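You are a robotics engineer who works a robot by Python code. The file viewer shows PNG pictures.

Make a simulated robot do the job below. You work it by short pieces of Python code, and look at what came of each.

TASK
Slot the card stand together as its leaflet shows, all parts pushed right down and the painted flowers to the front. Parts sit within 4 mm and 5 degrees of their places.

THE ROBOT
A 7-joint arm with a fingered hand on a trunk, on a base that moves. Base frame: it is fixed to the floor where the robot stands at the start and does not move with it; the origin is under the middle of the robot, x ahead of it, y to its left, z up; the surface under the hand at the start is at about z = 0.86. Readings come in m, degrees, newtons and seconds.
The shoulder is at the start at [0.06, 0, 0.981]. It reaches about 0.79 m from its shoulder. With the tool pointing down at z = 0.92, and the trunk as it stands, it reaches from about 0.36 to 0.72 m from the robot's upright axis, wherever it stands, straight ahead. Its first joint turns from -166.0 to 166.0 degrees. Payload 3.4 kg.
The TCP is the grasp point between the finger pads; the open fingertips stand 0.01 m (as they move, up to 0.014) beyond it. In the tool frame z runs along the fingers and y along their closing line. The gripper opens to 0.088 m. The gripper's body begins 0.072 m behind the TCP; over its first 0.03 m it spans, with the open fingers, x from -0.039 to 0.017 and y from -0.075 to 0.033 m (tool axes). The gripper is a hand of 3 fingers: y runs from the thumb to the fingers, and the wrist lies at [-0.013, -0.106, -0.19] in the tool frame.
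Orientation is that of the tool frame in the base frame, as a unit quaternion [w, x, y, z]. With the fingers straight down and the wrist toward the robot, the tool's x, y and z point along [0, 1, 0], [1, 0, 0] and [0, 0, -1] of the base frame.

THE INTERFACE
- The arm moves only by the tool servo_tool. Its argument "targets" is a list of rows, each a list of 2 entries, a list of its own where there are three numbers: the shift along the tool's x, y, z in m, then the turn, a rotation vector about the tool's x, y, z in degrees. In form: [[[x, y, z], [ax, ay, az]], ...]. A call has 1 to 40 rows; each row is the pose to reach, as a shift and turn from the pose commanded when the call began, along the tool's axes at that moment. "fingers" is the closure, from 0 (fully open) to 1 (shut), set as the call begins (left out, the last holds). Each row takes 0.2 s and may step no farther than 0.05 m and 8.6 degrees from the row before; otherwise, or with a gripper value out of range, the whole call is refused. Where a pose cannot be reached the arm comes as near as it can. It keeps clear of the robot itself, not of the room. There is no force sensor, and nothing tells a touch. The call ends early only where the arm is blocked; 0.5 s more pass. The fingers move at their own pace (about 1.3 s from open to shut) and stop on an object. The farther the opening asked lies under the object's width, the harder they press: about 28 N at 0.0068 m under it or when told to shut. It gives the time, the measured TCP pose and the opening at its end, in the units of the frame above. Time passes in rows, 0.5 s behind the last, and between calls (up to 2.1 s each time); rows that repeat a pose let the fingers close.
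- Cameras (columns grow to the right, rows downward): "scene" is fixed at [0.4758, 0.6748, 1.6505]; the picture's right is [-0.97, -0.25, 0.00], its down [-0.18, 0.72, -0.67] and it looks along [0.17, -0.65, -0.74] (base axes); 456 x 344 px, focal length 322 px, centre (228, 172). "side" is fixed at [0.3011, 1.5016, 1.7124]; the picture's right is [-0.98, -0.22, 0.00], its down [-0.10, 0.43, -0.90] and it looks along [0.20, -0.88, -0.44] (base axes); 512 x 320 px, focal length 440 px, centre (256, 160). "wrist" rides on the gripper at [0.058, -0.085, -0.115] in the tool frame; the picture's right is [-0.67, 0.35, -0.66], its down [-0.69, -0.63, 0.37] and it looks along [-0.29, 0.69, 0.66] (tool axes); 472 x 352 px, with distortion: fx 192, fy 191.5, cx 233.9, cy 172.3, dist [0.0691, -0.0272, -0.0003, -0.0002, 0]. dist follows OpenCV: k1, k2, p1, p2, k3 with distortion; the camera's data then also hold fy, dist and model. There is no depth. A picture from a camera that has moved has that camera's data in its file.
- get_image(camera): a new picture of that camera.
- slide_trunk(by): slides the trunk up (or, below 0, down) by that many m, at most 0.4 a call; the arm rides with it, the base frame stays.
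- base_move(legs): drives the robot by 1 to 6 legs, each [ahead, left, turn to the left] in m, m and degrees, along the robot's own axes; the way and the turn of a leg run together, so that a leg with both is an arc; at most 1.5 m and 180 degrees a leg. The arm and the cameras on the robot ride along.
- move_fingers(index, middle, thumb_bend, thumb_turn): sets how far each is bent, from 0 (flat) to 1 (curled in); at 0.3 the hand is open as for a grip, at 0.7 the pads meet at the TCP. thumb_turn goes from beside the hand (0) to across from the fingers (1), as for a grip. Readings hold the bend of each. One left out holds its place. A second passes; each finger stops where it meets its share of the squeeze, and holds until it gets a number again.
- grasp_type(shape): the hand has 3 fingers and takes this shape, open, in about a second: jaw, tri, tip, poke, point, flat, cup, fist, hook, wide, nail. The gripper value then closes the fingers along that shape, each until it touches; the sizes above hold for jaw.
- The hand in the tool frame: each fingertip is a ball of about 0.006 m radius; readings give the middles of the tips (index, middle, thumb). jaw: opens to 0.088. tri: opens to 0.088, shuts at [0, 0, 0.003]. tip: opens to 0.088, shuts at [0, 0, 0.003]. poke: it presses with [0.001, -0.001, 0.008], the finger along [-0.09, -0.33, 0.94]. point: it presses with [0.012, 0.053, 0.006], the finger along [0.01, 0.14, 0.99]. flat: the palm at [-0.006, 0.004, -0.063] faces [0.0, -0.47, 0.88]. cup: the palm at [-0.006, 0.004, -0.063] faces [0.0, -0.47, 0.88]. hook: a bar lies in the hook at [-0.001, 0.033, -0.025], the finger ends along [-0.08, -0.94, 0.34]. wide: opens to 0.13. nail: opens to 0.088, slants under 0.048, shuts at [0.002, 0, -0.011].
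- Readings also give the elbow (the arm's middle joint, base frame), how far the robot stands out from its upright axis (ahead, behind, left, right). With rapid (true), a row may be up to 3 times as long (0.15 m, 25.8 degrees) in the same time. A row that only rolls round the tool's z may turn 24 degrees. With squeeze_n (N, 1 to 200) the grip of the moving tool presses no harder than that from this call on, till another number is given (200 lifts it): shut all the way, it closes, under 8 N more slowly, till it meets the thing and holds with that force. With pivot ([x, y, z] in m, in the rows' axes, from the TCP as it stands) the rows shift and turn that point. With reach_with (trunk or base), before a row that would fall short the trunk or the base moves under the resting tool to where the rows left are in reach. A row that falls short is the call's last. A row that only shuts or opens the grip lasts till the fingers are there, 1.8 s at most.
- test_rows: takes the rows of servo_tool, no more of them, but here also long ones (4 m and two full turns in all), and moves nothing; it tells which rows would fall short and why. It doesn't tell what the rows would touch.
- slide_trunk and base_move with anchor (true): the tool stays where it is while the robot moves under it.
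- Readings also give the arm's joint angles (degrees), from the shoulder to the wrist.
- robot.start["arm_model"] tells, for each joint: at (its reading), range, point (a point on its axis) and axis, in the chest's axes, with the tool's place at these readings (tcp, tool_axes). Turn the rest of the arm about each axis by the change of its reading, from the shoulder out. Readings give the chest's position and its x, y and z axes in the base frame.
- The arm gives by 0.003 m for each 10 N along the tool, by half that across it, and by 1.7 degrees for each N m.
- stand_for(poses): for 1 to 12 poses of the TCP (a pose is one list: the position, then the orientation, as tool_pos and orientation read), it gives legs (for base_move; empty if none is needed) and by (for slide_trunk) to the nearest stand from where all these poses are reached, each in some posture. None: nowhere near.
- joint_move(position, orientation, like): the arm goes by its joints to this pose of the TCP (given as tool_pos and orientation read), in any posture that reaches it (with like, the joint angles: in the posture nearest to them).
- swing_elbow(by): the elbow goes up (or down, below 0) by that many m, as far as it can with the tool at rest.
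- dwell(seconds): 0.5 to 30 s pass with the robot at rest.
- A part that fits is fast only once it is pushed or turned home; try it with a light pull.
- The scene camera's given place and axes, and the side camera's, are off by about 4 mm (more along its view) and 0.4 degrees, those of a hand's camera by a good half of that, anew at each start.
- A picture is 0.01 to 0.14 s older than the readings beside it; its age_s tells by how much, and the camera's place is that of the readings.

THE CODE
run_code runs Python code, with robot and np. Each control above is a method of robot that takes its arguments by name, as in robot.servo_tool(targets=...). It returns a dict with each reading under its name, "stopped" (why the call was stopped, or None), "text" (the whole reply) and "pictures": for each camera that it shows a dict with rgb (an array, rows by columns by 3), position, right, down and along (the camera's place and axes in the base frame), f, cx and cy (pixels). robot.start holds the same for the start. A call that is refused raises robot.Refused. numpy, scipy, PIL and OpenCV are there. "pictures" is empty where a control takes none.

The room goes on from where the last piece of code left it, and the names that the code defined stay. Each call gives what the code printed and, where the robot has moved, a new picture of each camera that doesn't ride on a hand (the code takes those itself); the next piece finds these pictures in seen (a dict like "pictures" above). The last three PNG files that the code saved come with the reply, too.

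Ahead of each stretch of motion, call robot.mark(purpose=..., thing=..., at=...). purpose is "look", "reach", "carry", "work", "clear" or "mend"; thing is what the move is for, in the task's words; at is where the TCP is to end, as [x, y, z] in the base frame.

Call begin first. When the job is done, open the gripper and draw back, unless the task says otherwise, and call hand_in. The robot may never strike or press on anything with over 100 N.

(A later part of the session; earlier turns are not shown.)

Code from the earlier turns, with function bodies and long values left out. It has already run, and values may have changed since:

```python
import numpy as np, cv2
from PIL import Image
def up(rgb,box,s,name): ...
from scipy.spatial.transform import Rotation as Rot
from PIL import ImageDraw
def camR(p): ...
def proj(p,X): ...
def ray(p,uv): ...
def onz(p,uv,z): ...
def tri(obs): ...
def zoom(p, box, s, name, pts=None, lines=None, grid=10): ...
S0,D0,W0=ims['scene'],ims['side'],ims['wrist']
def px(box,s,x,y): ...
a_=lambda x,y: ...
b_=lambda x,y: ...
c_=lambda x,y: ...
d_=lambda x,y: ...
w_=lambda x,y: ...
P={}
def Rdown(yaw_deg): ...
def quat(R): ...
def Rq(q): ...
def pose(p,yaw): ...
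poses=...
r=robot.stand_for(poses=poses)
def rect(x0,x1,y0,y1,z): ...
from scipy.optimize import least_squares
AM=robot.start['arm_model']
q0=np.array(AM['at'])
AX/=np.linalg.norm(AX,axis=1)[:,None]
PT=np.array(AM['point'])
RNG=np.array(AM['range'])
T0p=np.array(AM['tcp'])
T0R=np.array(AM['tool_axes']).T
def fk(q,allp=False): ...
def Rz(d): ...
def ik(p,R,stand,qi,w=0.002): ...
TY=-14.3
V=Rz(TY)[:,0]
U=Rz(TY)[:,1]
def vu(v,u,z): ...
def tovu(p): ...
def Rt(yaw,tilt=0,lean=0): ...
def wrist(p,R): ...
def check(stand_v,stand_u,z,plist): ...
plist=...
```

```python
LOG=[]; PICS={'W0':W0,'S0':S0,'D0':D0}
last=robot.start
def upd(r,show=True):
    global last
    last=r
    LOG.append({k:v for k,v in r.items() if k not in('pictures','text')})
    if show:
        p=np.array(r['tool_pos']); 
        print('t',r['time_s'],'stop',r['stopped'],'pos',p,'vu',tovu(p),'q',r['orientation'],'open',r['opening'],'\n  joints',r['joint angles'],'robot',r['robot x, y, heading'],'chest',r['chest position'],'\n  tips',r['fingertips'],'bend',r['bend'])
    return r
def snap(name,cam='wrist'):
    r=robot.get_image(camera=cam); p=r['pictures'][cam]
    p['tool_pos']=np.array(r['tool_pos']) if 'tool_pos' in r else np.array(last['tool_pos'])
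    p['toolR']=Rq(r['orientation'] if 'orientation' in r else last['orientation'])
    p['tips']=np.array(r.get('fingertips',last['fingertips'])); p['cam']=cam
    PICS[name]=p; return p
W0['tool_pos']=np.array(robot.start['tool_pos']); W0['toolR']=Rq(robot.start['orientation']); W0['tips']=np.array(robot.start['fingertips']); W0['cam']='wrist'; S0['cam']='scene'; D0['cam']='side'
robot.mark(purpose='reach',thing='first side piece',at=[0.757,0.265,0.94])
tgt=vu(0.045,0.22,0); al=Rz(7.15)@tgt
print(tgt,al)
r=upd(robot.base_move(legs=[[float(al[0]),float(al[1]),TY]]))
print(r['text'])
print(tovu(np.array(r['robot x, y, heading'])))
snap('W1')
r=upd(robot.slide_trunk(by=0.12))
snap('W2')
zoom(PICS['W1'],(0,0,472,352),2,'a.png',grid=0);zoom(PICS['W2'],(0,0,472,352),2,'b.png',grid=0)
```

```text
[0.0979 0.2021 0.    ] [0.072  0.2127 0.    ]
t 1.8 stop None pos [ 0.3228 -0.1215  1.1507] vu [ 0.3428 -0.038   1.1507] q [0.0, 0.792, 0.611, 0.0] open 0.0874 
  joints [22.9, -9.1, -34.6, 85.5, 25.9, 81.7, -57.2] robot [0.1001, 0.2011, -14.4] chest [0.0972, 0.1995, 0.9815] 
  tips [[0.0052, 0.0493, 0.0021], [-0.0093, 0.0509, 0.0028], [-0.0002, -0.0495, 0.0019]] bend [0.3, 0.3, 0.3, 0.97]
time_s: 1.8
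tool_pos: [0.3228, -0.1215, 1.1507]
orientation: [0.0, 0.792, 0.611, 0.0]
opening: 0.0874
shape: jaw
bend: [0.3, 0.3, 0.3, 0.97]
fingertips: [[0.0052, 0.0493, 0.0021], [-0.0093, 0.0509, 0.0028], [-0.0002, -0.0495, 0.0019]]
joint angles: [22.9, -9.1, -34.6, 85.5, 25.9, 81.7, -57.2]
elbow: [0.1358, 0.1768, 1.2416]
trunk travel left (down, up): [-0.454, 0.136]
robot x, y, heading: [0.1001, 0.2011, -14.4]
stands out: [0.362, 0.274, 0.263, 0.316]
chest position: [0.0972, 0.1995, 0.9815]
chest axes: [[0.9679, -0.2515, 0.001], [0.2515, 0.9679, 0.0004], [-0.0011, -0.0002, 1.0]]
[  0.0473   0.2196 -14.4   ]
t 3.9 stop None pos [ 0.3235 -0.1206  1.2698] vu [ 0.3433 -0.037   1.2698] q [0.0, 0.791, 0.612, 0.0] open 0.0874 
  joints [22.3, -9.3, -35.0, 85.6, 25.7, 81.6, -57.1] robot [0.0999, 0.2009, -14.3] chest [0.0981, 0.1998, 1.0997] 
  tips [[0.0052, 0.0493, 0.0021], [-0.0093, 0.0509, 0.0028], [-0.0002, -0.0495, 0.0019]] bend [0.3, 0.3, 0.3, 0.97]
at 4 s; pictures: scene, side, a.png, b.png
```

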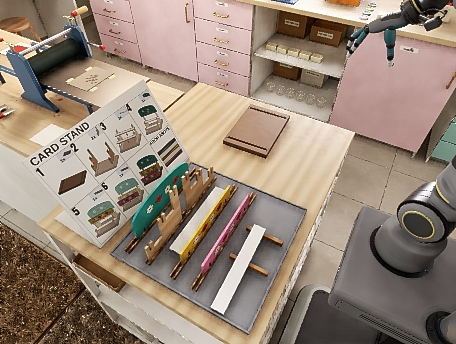

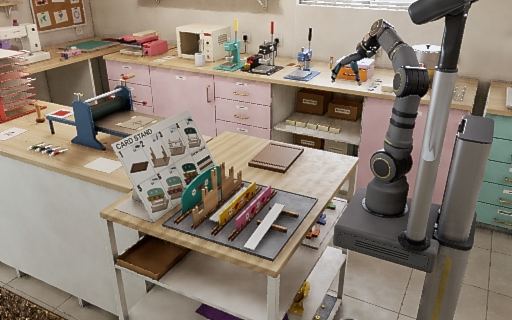

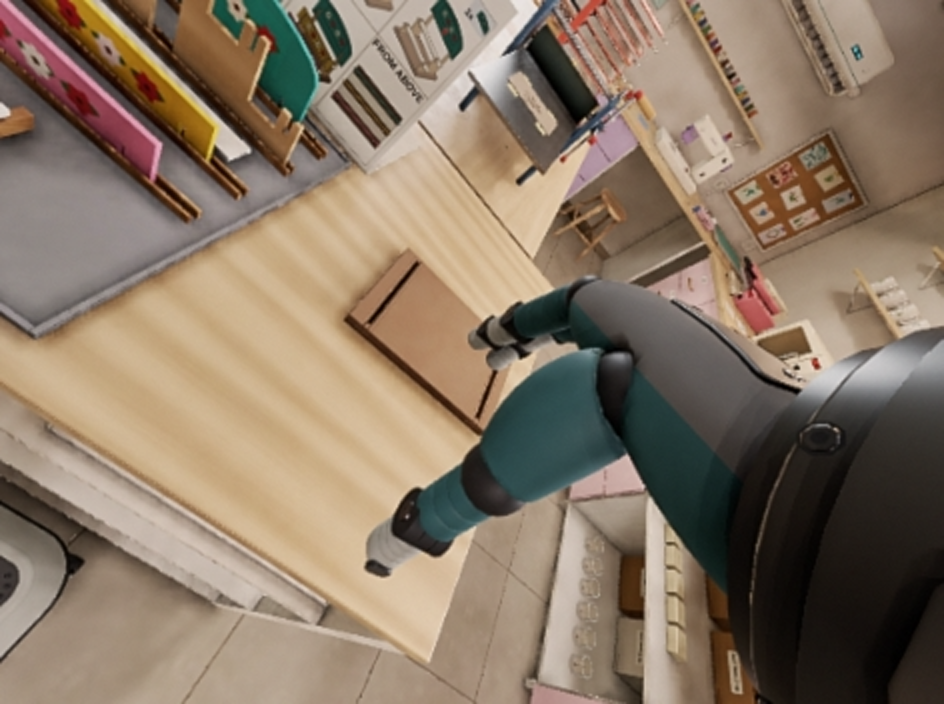

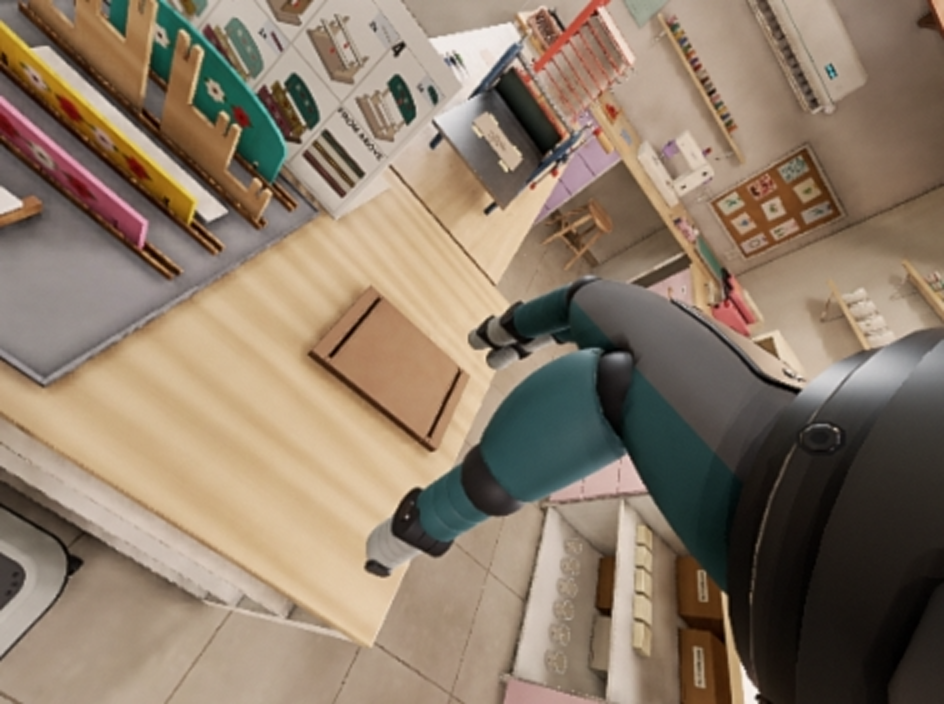

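```python
from scipy.spatial.transform import Slerp
from scipy.interpolate import PchipInterpolator
CAMR_T=(camR(W0)@W0['toolR'])  # rough
# nominal mount from the pictures
Rs=[Rot.from_matrix(camR(PICS[k])@PICS[k]['toolR']) for k in ('W0','W1','W2')]
print([np.round(r.as_matrix(),3) for r in Rs][0]); print([PICS[k]['toolR'].T@(PICS[k]['position']-PICS[k]['tool_pos']) for k in ('W0','W1','W2')])
CMD={'p':np.array(last['tool_pos']),'R':Rq(last['orientation'])}
def resync(): CMD['p']=np.array(last['tool_pos']); CMD['R']=Rq(last['orientation'])
def path(wps,step=0.04,rstep=7.0,ease=True,nmin=1):
    ps=[CMD['p']]+[np.array(w[0],float) for w in wps]; Rs=[CMD['R']]+[w[1] for w in wps]
    s=[0]
    for i in range(len(wps)):
        d=np.linalg.norm(ps[i+1]-ps[i])/step; a=np.degrees(Rot.from_matrix(Rs[i].T@Rs[i+1]).magnitude())/rstep
        s.append(s[-1]+max(d,a,1e-3))
    s=np.array(s)
    f=PchipInterpolator(s,np.array(ps)) if len(ps)>2 else (lambda t:ps[0]+(ps[1]-ps[0])*np.array(t)[:,None]/s[-1])
    sl=Slerp(s,Rot.from_matrix(np.array(Rs)))
    n=max(nmin,int(np.ceil(s[-1]))+(1 if ease and s[-1]>1.5 else 0))
    while True:
        w=np.ones(n)
        if ease and n>=3: w[0]=0.55; w[-1]=0.45
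        t=np.minimum(np.cumsum(w)/w.sum()*s[-1],s[-1])
        pp=f(t); RR=sl(t).as_matrix()
        ap=np.vstack([ps[0],pp]); aR=np.concatenate([[Rs[0]],RR])
        dm=np.linalg.norm(np.diff(ap,axis=0),axis=1).max(); am=max(np.degrees(Rot.from_matrix(aR[i].T@aR[i+1]).magnitude()) for i in range(n))
        if dm<0.049 and am<8.4: break
        n+=1
    return list(zip(pp,RR))
def rows_of(poses):
    return [[[float(x) for x in CMD['R'].T@(p-CMD['p'])],[float(x) for x in np.degrees(Rot.from_matrix(CMD['R'].T@R).as_rotvec())]] for p,R in poses]
def run(poses,show=True,**kw):
    r=upd(robot.servo_tool(targets=rows_of(poses),**kw),show)
    CMD['p'],CMD['R']=np.array(poses[-1][0]),poses[-1][1]
    e=np.array(r['tool_pos'])-CMD['p']; er=np.degrees(Rot.from_matrix(CMD['R'].T@Rq(r['orientation'])).as_rotvec())
    print('  rows',len(poses),'err vu mm',np.round(tovu(e)*1000,1),'rot(tool)',np.round(er,2))
    if r['stopped']: print(r['text']); resync()
    return r
def go(wps,step=0.04,rstep=7.0,ease=True,nmin=1,**kw): return run(path(wps,step,rstep,ease,nmin),**kw)
def test(wps):
    r=robot.test_rows(targets=rows_of(path(wps))); print(r['text'][:700])
R1=Rt(TY,-20)
test([(vu(0.52,0.27,1.17),Rt(TY,-10)),(vu(0.668,0.478,1.035),R1),(vu(0.668,0.444,0.935),R1)])
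go([(vu(0.51,0.25,1.17),Rt(TY,-10))],fingers=0.5)
snap('W3')
go([(vu(0.61,0.42,1.10),Rt(TY,-17))])
snap('W4')
zoom(PICS['W3'],(0,0,472,352),3,'a.png',grid=20);zoom(PICS['W4'],(0,0,472,352),3,'b.png',grid=20)
```

```text
[[-0.671  0.348 -0.655]
 [-0.686 -0.628  0.368]
 [-0.283  0.696  0.66 ]]
[array([ 0.0581, -0.0856, -0.1146]), array([ 0.0571, -0.0851, -0.1148]), array([ 0.0581, -0.0854, -0.1153])]
every row is in reach
fingertips at the last pose, as now bent (base frame): [[0.807, 0.255, 0.933], [0.805, 0.242, 0.937], [0.71, 0.275, 0.935]]
t 7.1 stop None pos [0.5566 0.1182 1.1737] vu [0.5102 0.252  1.1737] q [0.053, 0.786, 0.613, -0.067] open 0.044 
  joints [17.4, -10.8, 24.1, 106.0, -10.6, 48.2, 8.5] robot [0.0999, 0.2009, -14.3] chest [0.0984, 0.2002, 1.0997] 
  tips [[0.0051, 0.0284, 0.0038], [-0.0091, 0.0282, 0.0033], [-0.0008, -0.0292, 0.003]] bend [0.5, 0.5, 0.5, 1.0]
  rows 10 err vu mm [0.2 2.  3.7] rot(tool) [-0.1   0.2  -0.19]
t 8.9 stop None pos [0.6968 0.256  1.1003] vu [0.612  0.4202 1.1003] q [0.09, 0.783, 0.605, -0.117] open 0.044 
  joints [-9.9, 33.0, 33.6, 71.1, -56.9, 65.9, 47.9] robot [0.0999, 0.2009, -14.3] chest [0.0985, 0.2015, 1.1011] 
  tips [[0.0051, 0.0284, 0.0038], [-0.0091, 0.0282, 0.0033], [-0.0008, -0.0292, 0.003]] bend [0.5, 0.5, 0.5, 1.0]
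  rows 7 err vu mm [2.  0.2 0.3] rot(tool) [0.13 0.03 0.3 ]
at 9 s; pictures: scene, side, a.png, b.png
```

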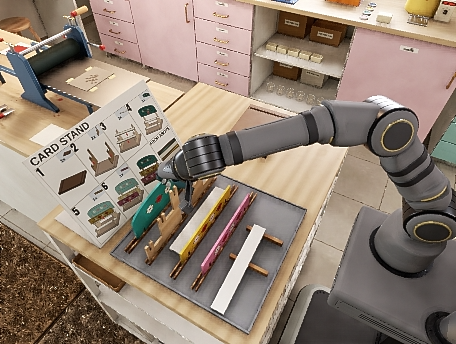

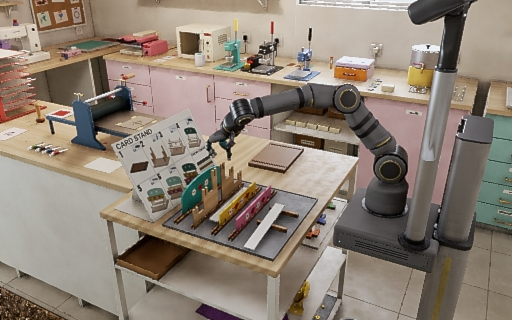

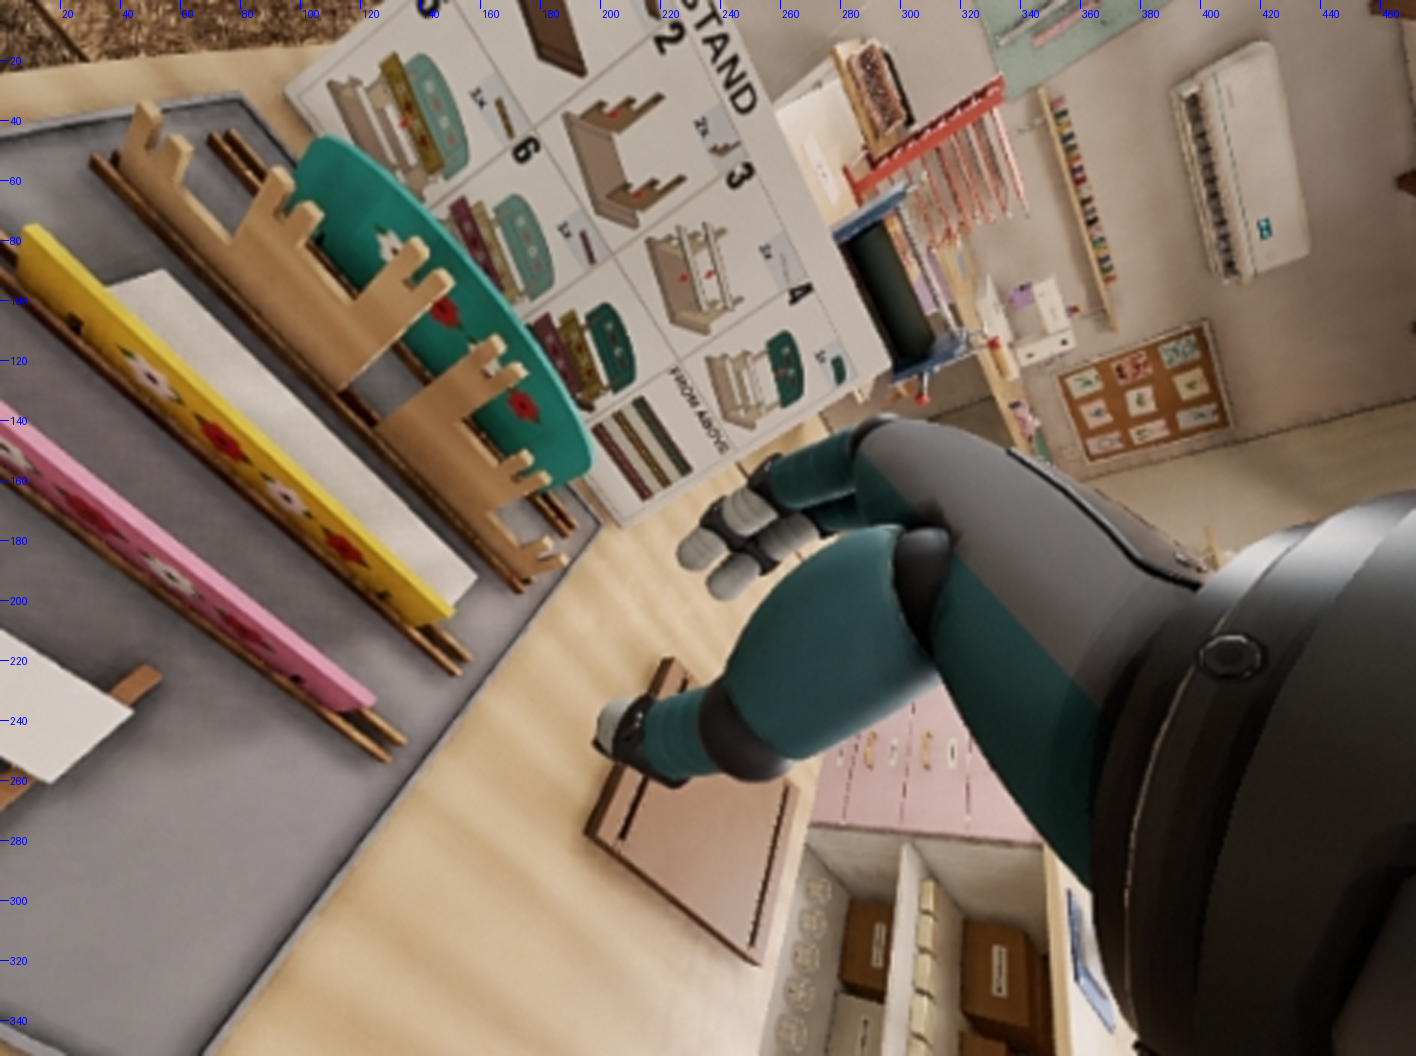

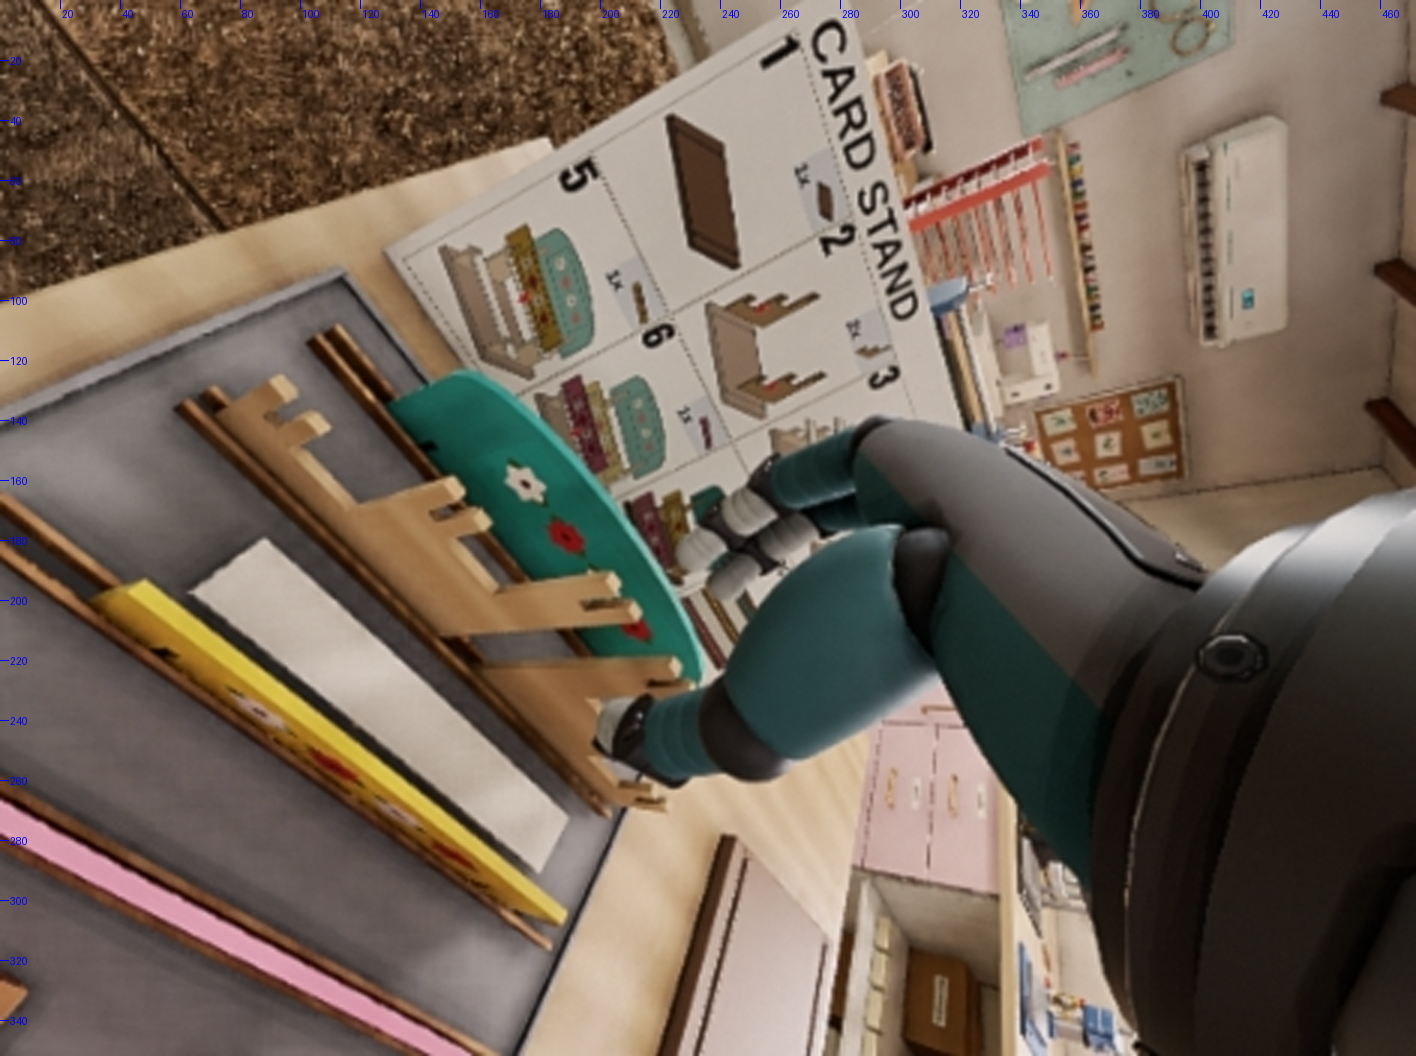

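```python
r=robot.get_image(camera='wrist'); print(r.keys()); print(r['text'])
for k in ('W3','W4'):
    p=PICS[k]; print(p['tool_pos'],p['toolR'].T@(p['position']-p['tool_pos']),p['age_s'])
def rectify(p,o,ex,ey,w,h,res,name=None):
    xs=(np.arange(int(w/res))+.5)*res; ys=(np.arange(int(h/res))+.5)*res
    X=np.array(o)+xs[None,:,None]*np.array(ex)+ys[:,None,None]*np.array(ey)
    uv=proj(p,X.reshape(-1,3)).reshape(len(ys),len(xs),2).astype(np.float32)-0.5
    a=cv2.remap(p['rgb'],uv[...,0],uv[...,1],cv2.INTER_LANCZOS4)
    if name: Image.fromarray(a).save(name)
    return a
W3,W4=PICS['W3'],PICS['W4']
LC=[tri([(S0,px((10,70),6,75,545)),(W4,(285,0)),(D0,px((100,105),6,66,238))])[0],tri([(S0,px((10,70),6,805,58)),(W3,(297,122)),(D0,px((100,105),6,530,25))])[0],tri([(S0,px((10,70),6,540,1070)),(W3,(94.5,31)),(W4,(128,83))])[0]]
print(tovu(np.array(LC)))
ex=LC[1]-LC[0]; ey=LC[2]-LC[0]; w=np.linalg.norm(ex); h=np.linalg.norm(ey)
rectify(W3,LC[0],ex/w,ey/h,w,h,0.00025,'a.png'); rectify(W4,LC[0],ex/w,ey/h,w,h,0.00025,'b.png')
zoom(W4,(50,110,230,280),7,'c.png')
```

```text
dict_keys(['stopped', 'text', 'taken', 'pictures'])
taken
[0.5566 0.1182 1.1737] [ 0.0561 -0.0856 -0.1151] 0.023
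[0.6968 0.256  1.1003] [ 0.0575 -0.0854 -0.1166] 0.045
[[0.9686 0.5394 1.1169]
 [0.9389 0.1299 1.1168]
 [0.8177 0.5525 0.8545]]
at 9 s; pictures: a.png, b.png, c.png
```

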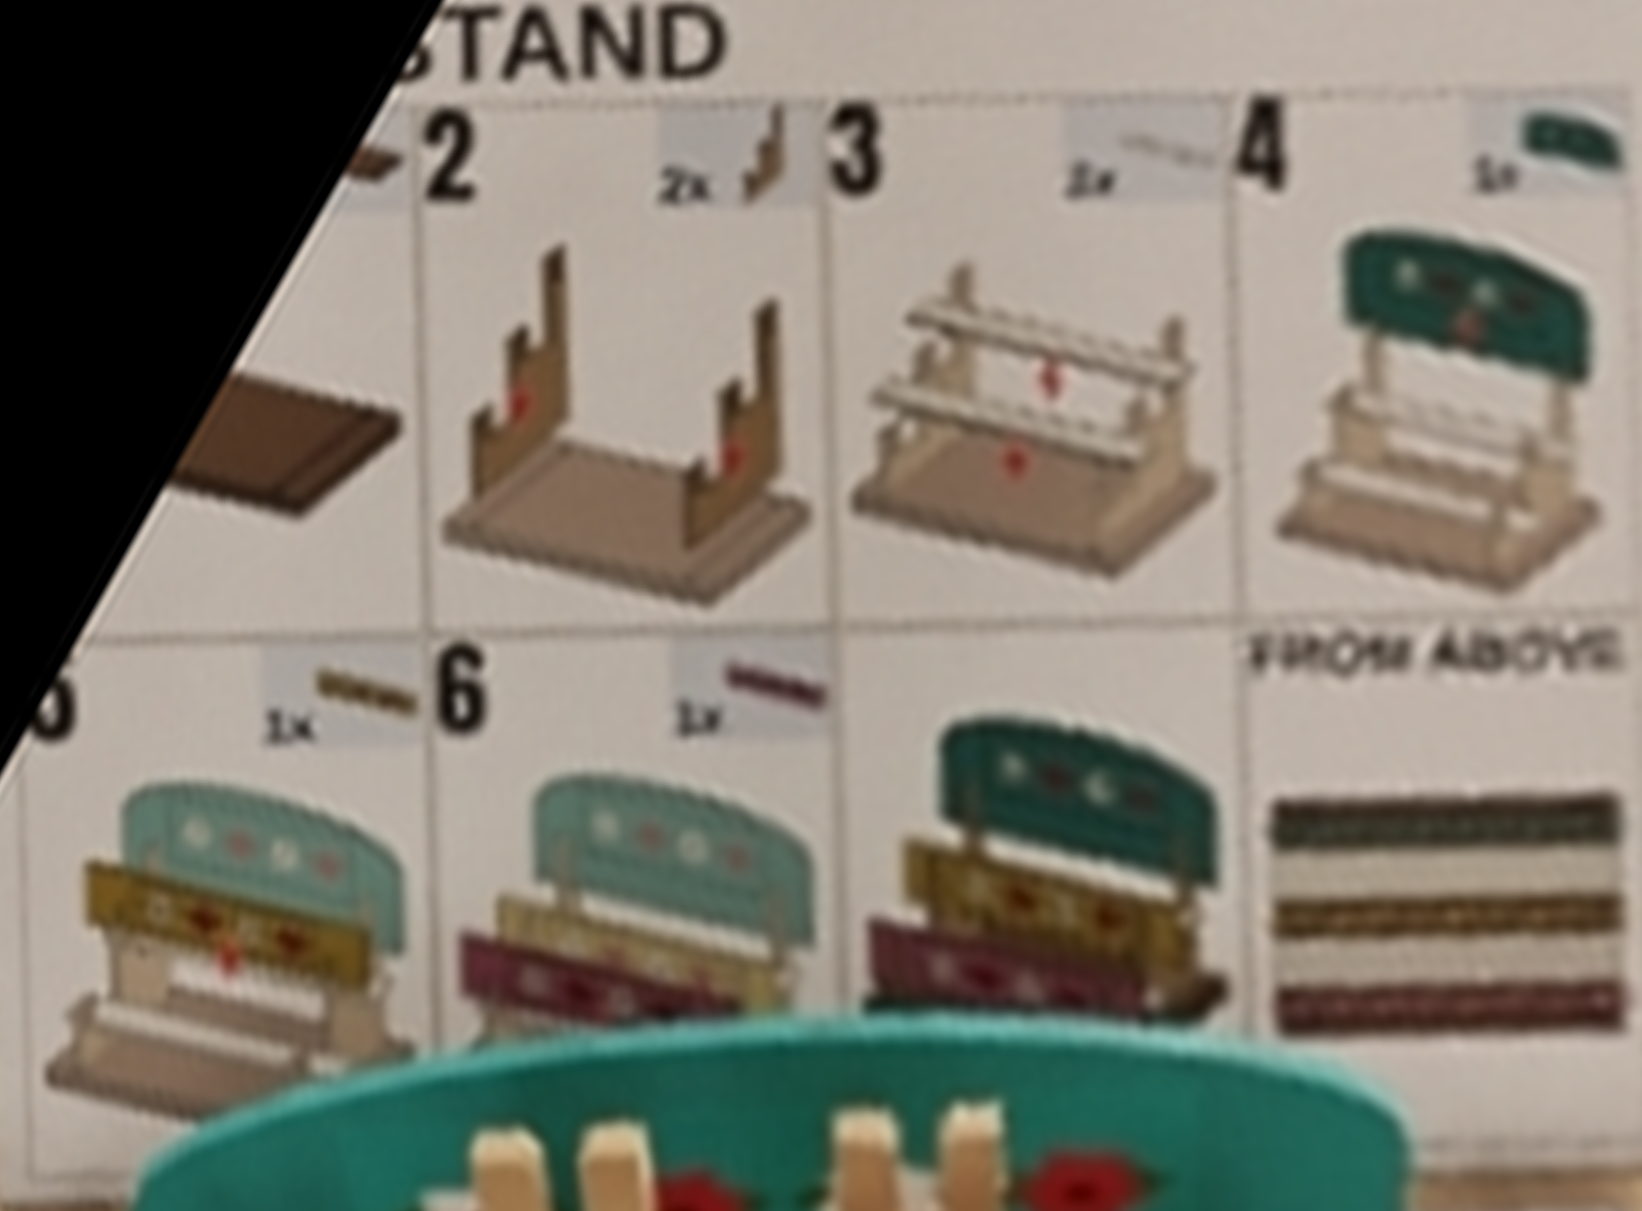

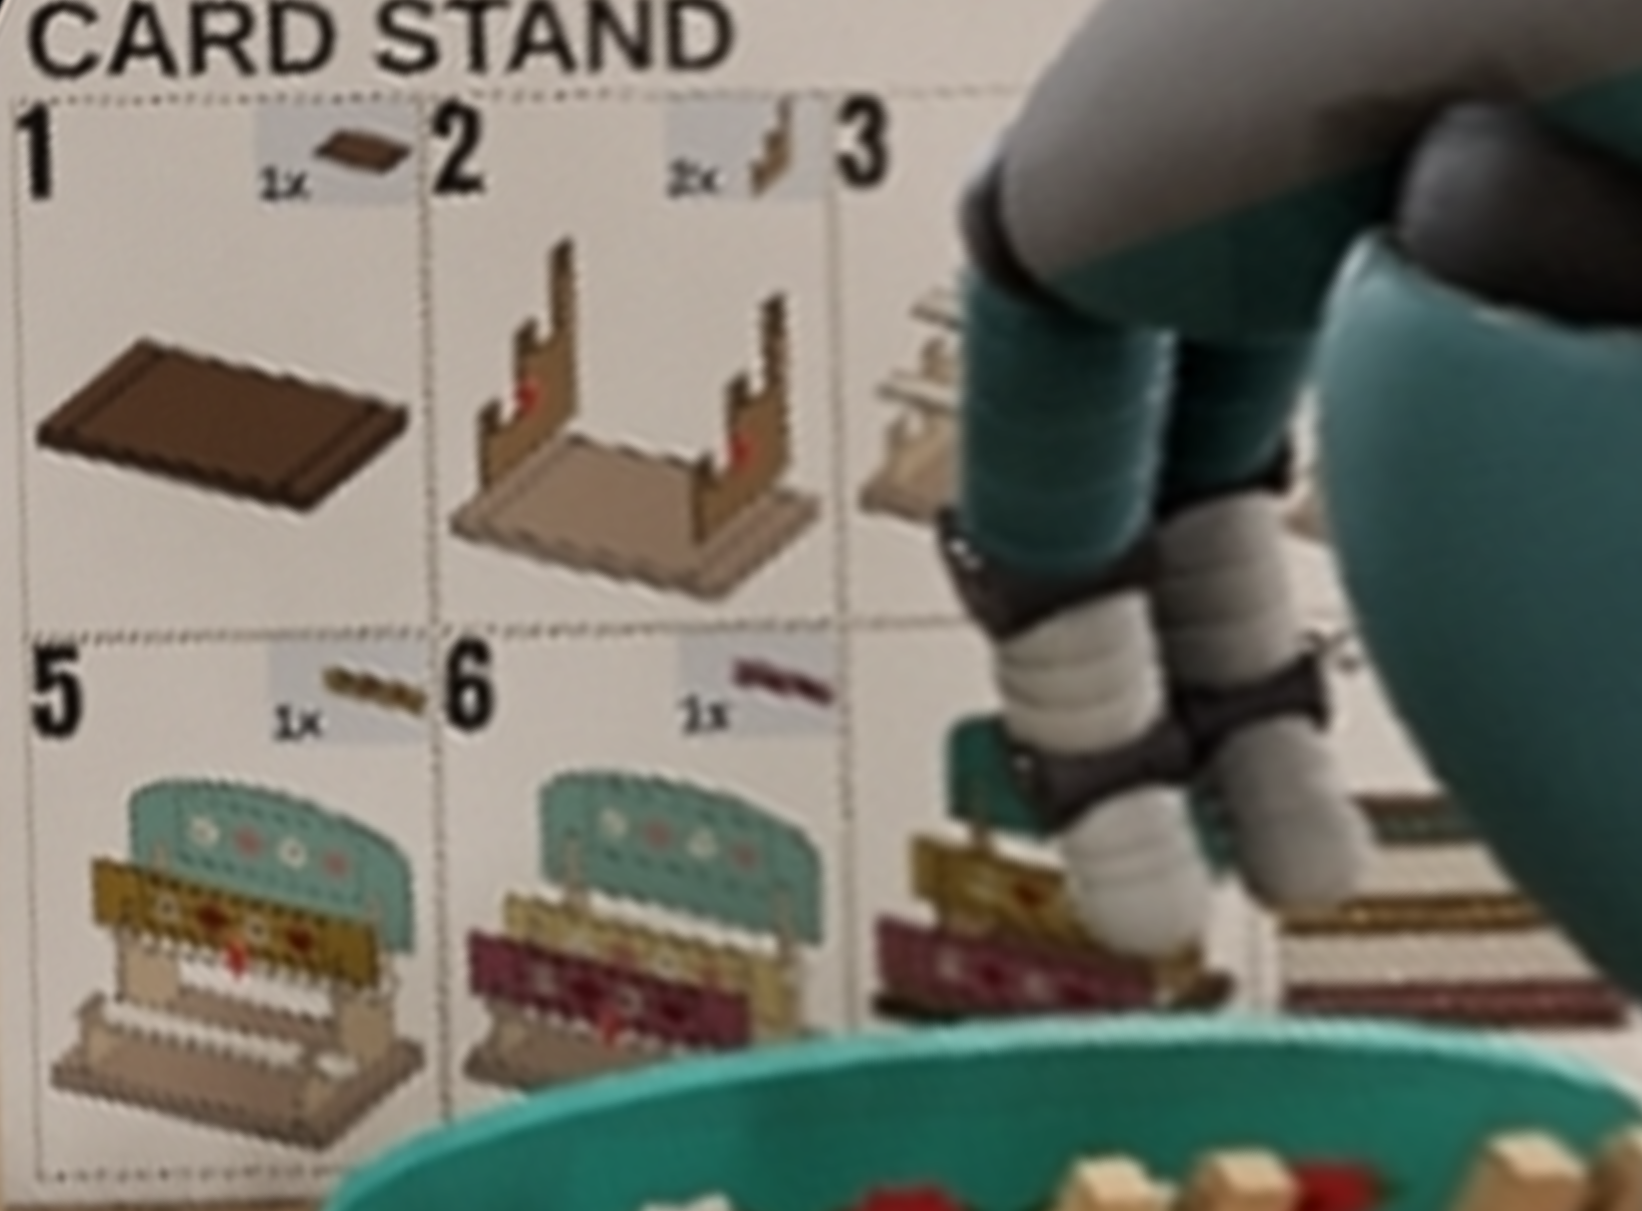

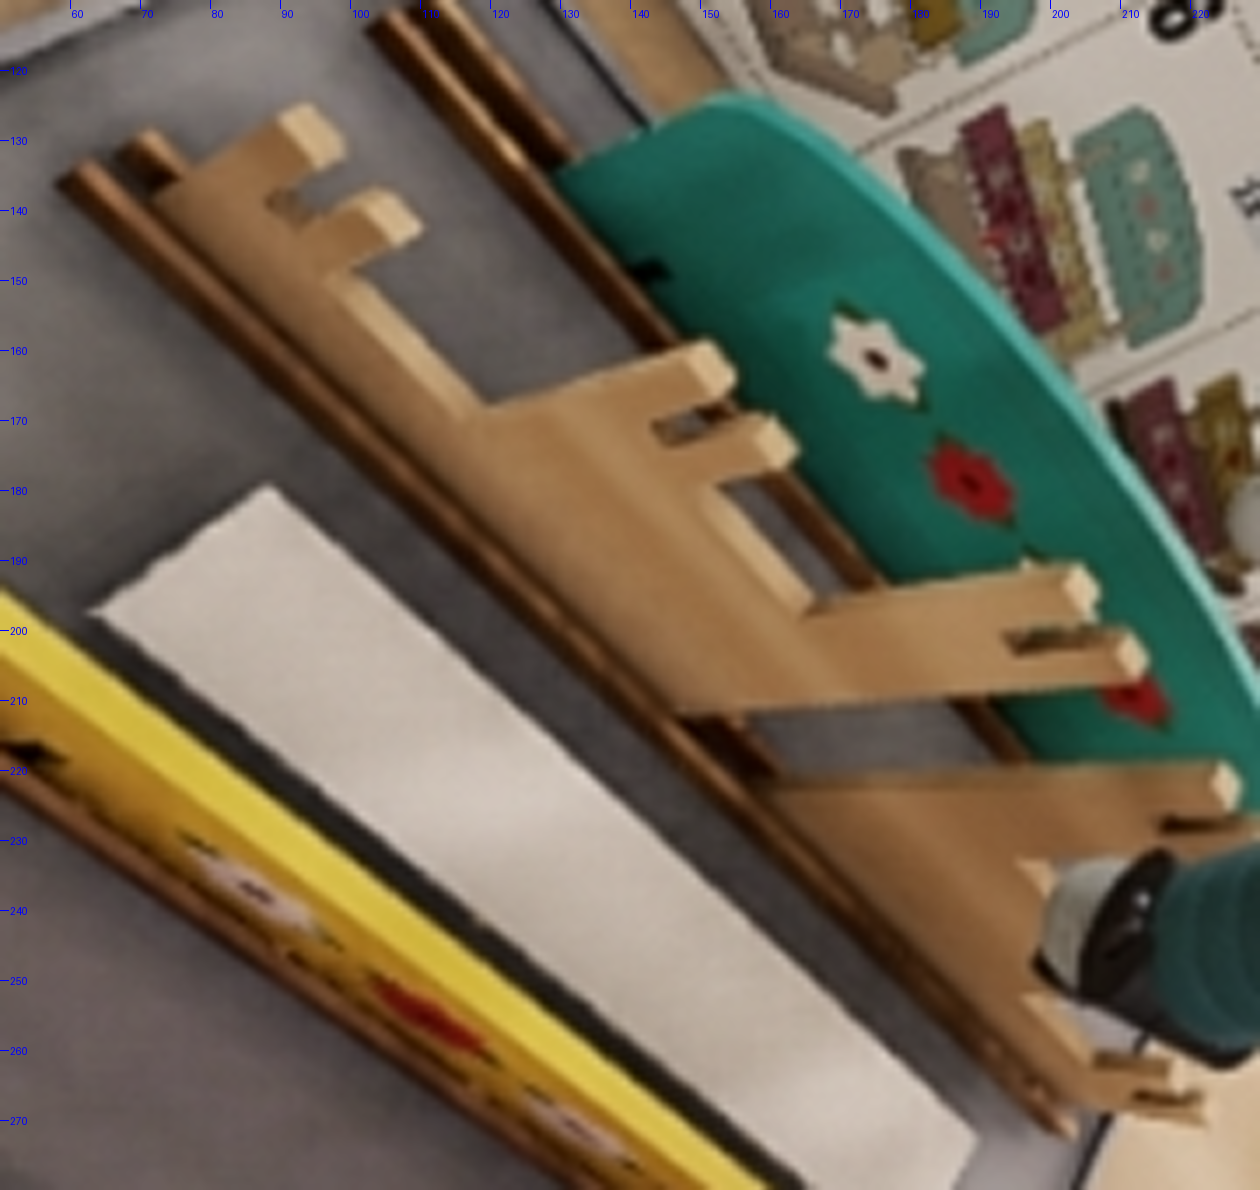

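```python
RM=Rot.concatenate(Rs).mean().as_matrix()  # rows: camera axes in tool frame
PM=np.array([0.0578,-0.0854,-0.1149])
def settool(p):
    p['toolR']=camR(p).T@RM; p['tool_pos']=p['position']-p['toolR']@PM
for k in PICS:
    if PICS[k]['cam']=='wrist': settool(PICS[k]); print(k,tovu(PICS[k]['tool_pos']))
def snap(name,cam='wrist'):
    p=robot.get_image(camera=cam)['pictures'][cam]; p['cam']=cam; p['tips']=np.array(last['fingertips']); p['name']=name
    if cam=='wrist': settool(p)
    PICS[name]=p; return p
def rgrid(p,o,ex,ey,w,h,res,name,lab0=(0,0),sg=(1,1),stp=0.01):
    a=rectify(p,o,ex,ey,w,h,res); im=Image.fromarray(a); d=ImageDraw.Draw(im)
    for i in range(int(w/stp)+1):
        x=i*stp/res; d.text((x+2,2),'%d'%round((lab0[0]+sg[0]*i*stp)*1000),fill=(0,0,255))
        for j in range(int(h/stp)+1):
            y=j*stp/res; d.line([(x-2,y),(x+2,y)],fill=(0,0,255)); d.line([(x,y-2),(x,y+2)],fill=(0,0,255))
    for j in range(int(h/stp)+1): d.text((2,j*stp/res+2),'%d'%round((lab0[1]+sg[1]*j*stp)*1000),fill=(0,0,255))
    im.save(name)
Z=np.array([0,0,1.])
rgrid(W4,vu(0.665,0.54,1.03),-U,-Z,0.22,0.18,0.00018,'a.png',(0.54,1.03),(-1,-1))
rgrid(W3,vu(0.665,0.54,1.03),-U,-Z,0.37,0.18,0.00025,'b.png',(0.54,1.03),(-1,-1))
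```

```text
W0 [ 0.3524 -0.1719  1.1509]
W1 [ 0.3434 -0.0388  1.1508]
W2 [ 0.343  -0.0369  1.2701]
W3 [0.5097 0.2501 1.1742]
W4 [0.6118 0.4202 1.1021]
at 9 s; pictures: a.png, b.png
```

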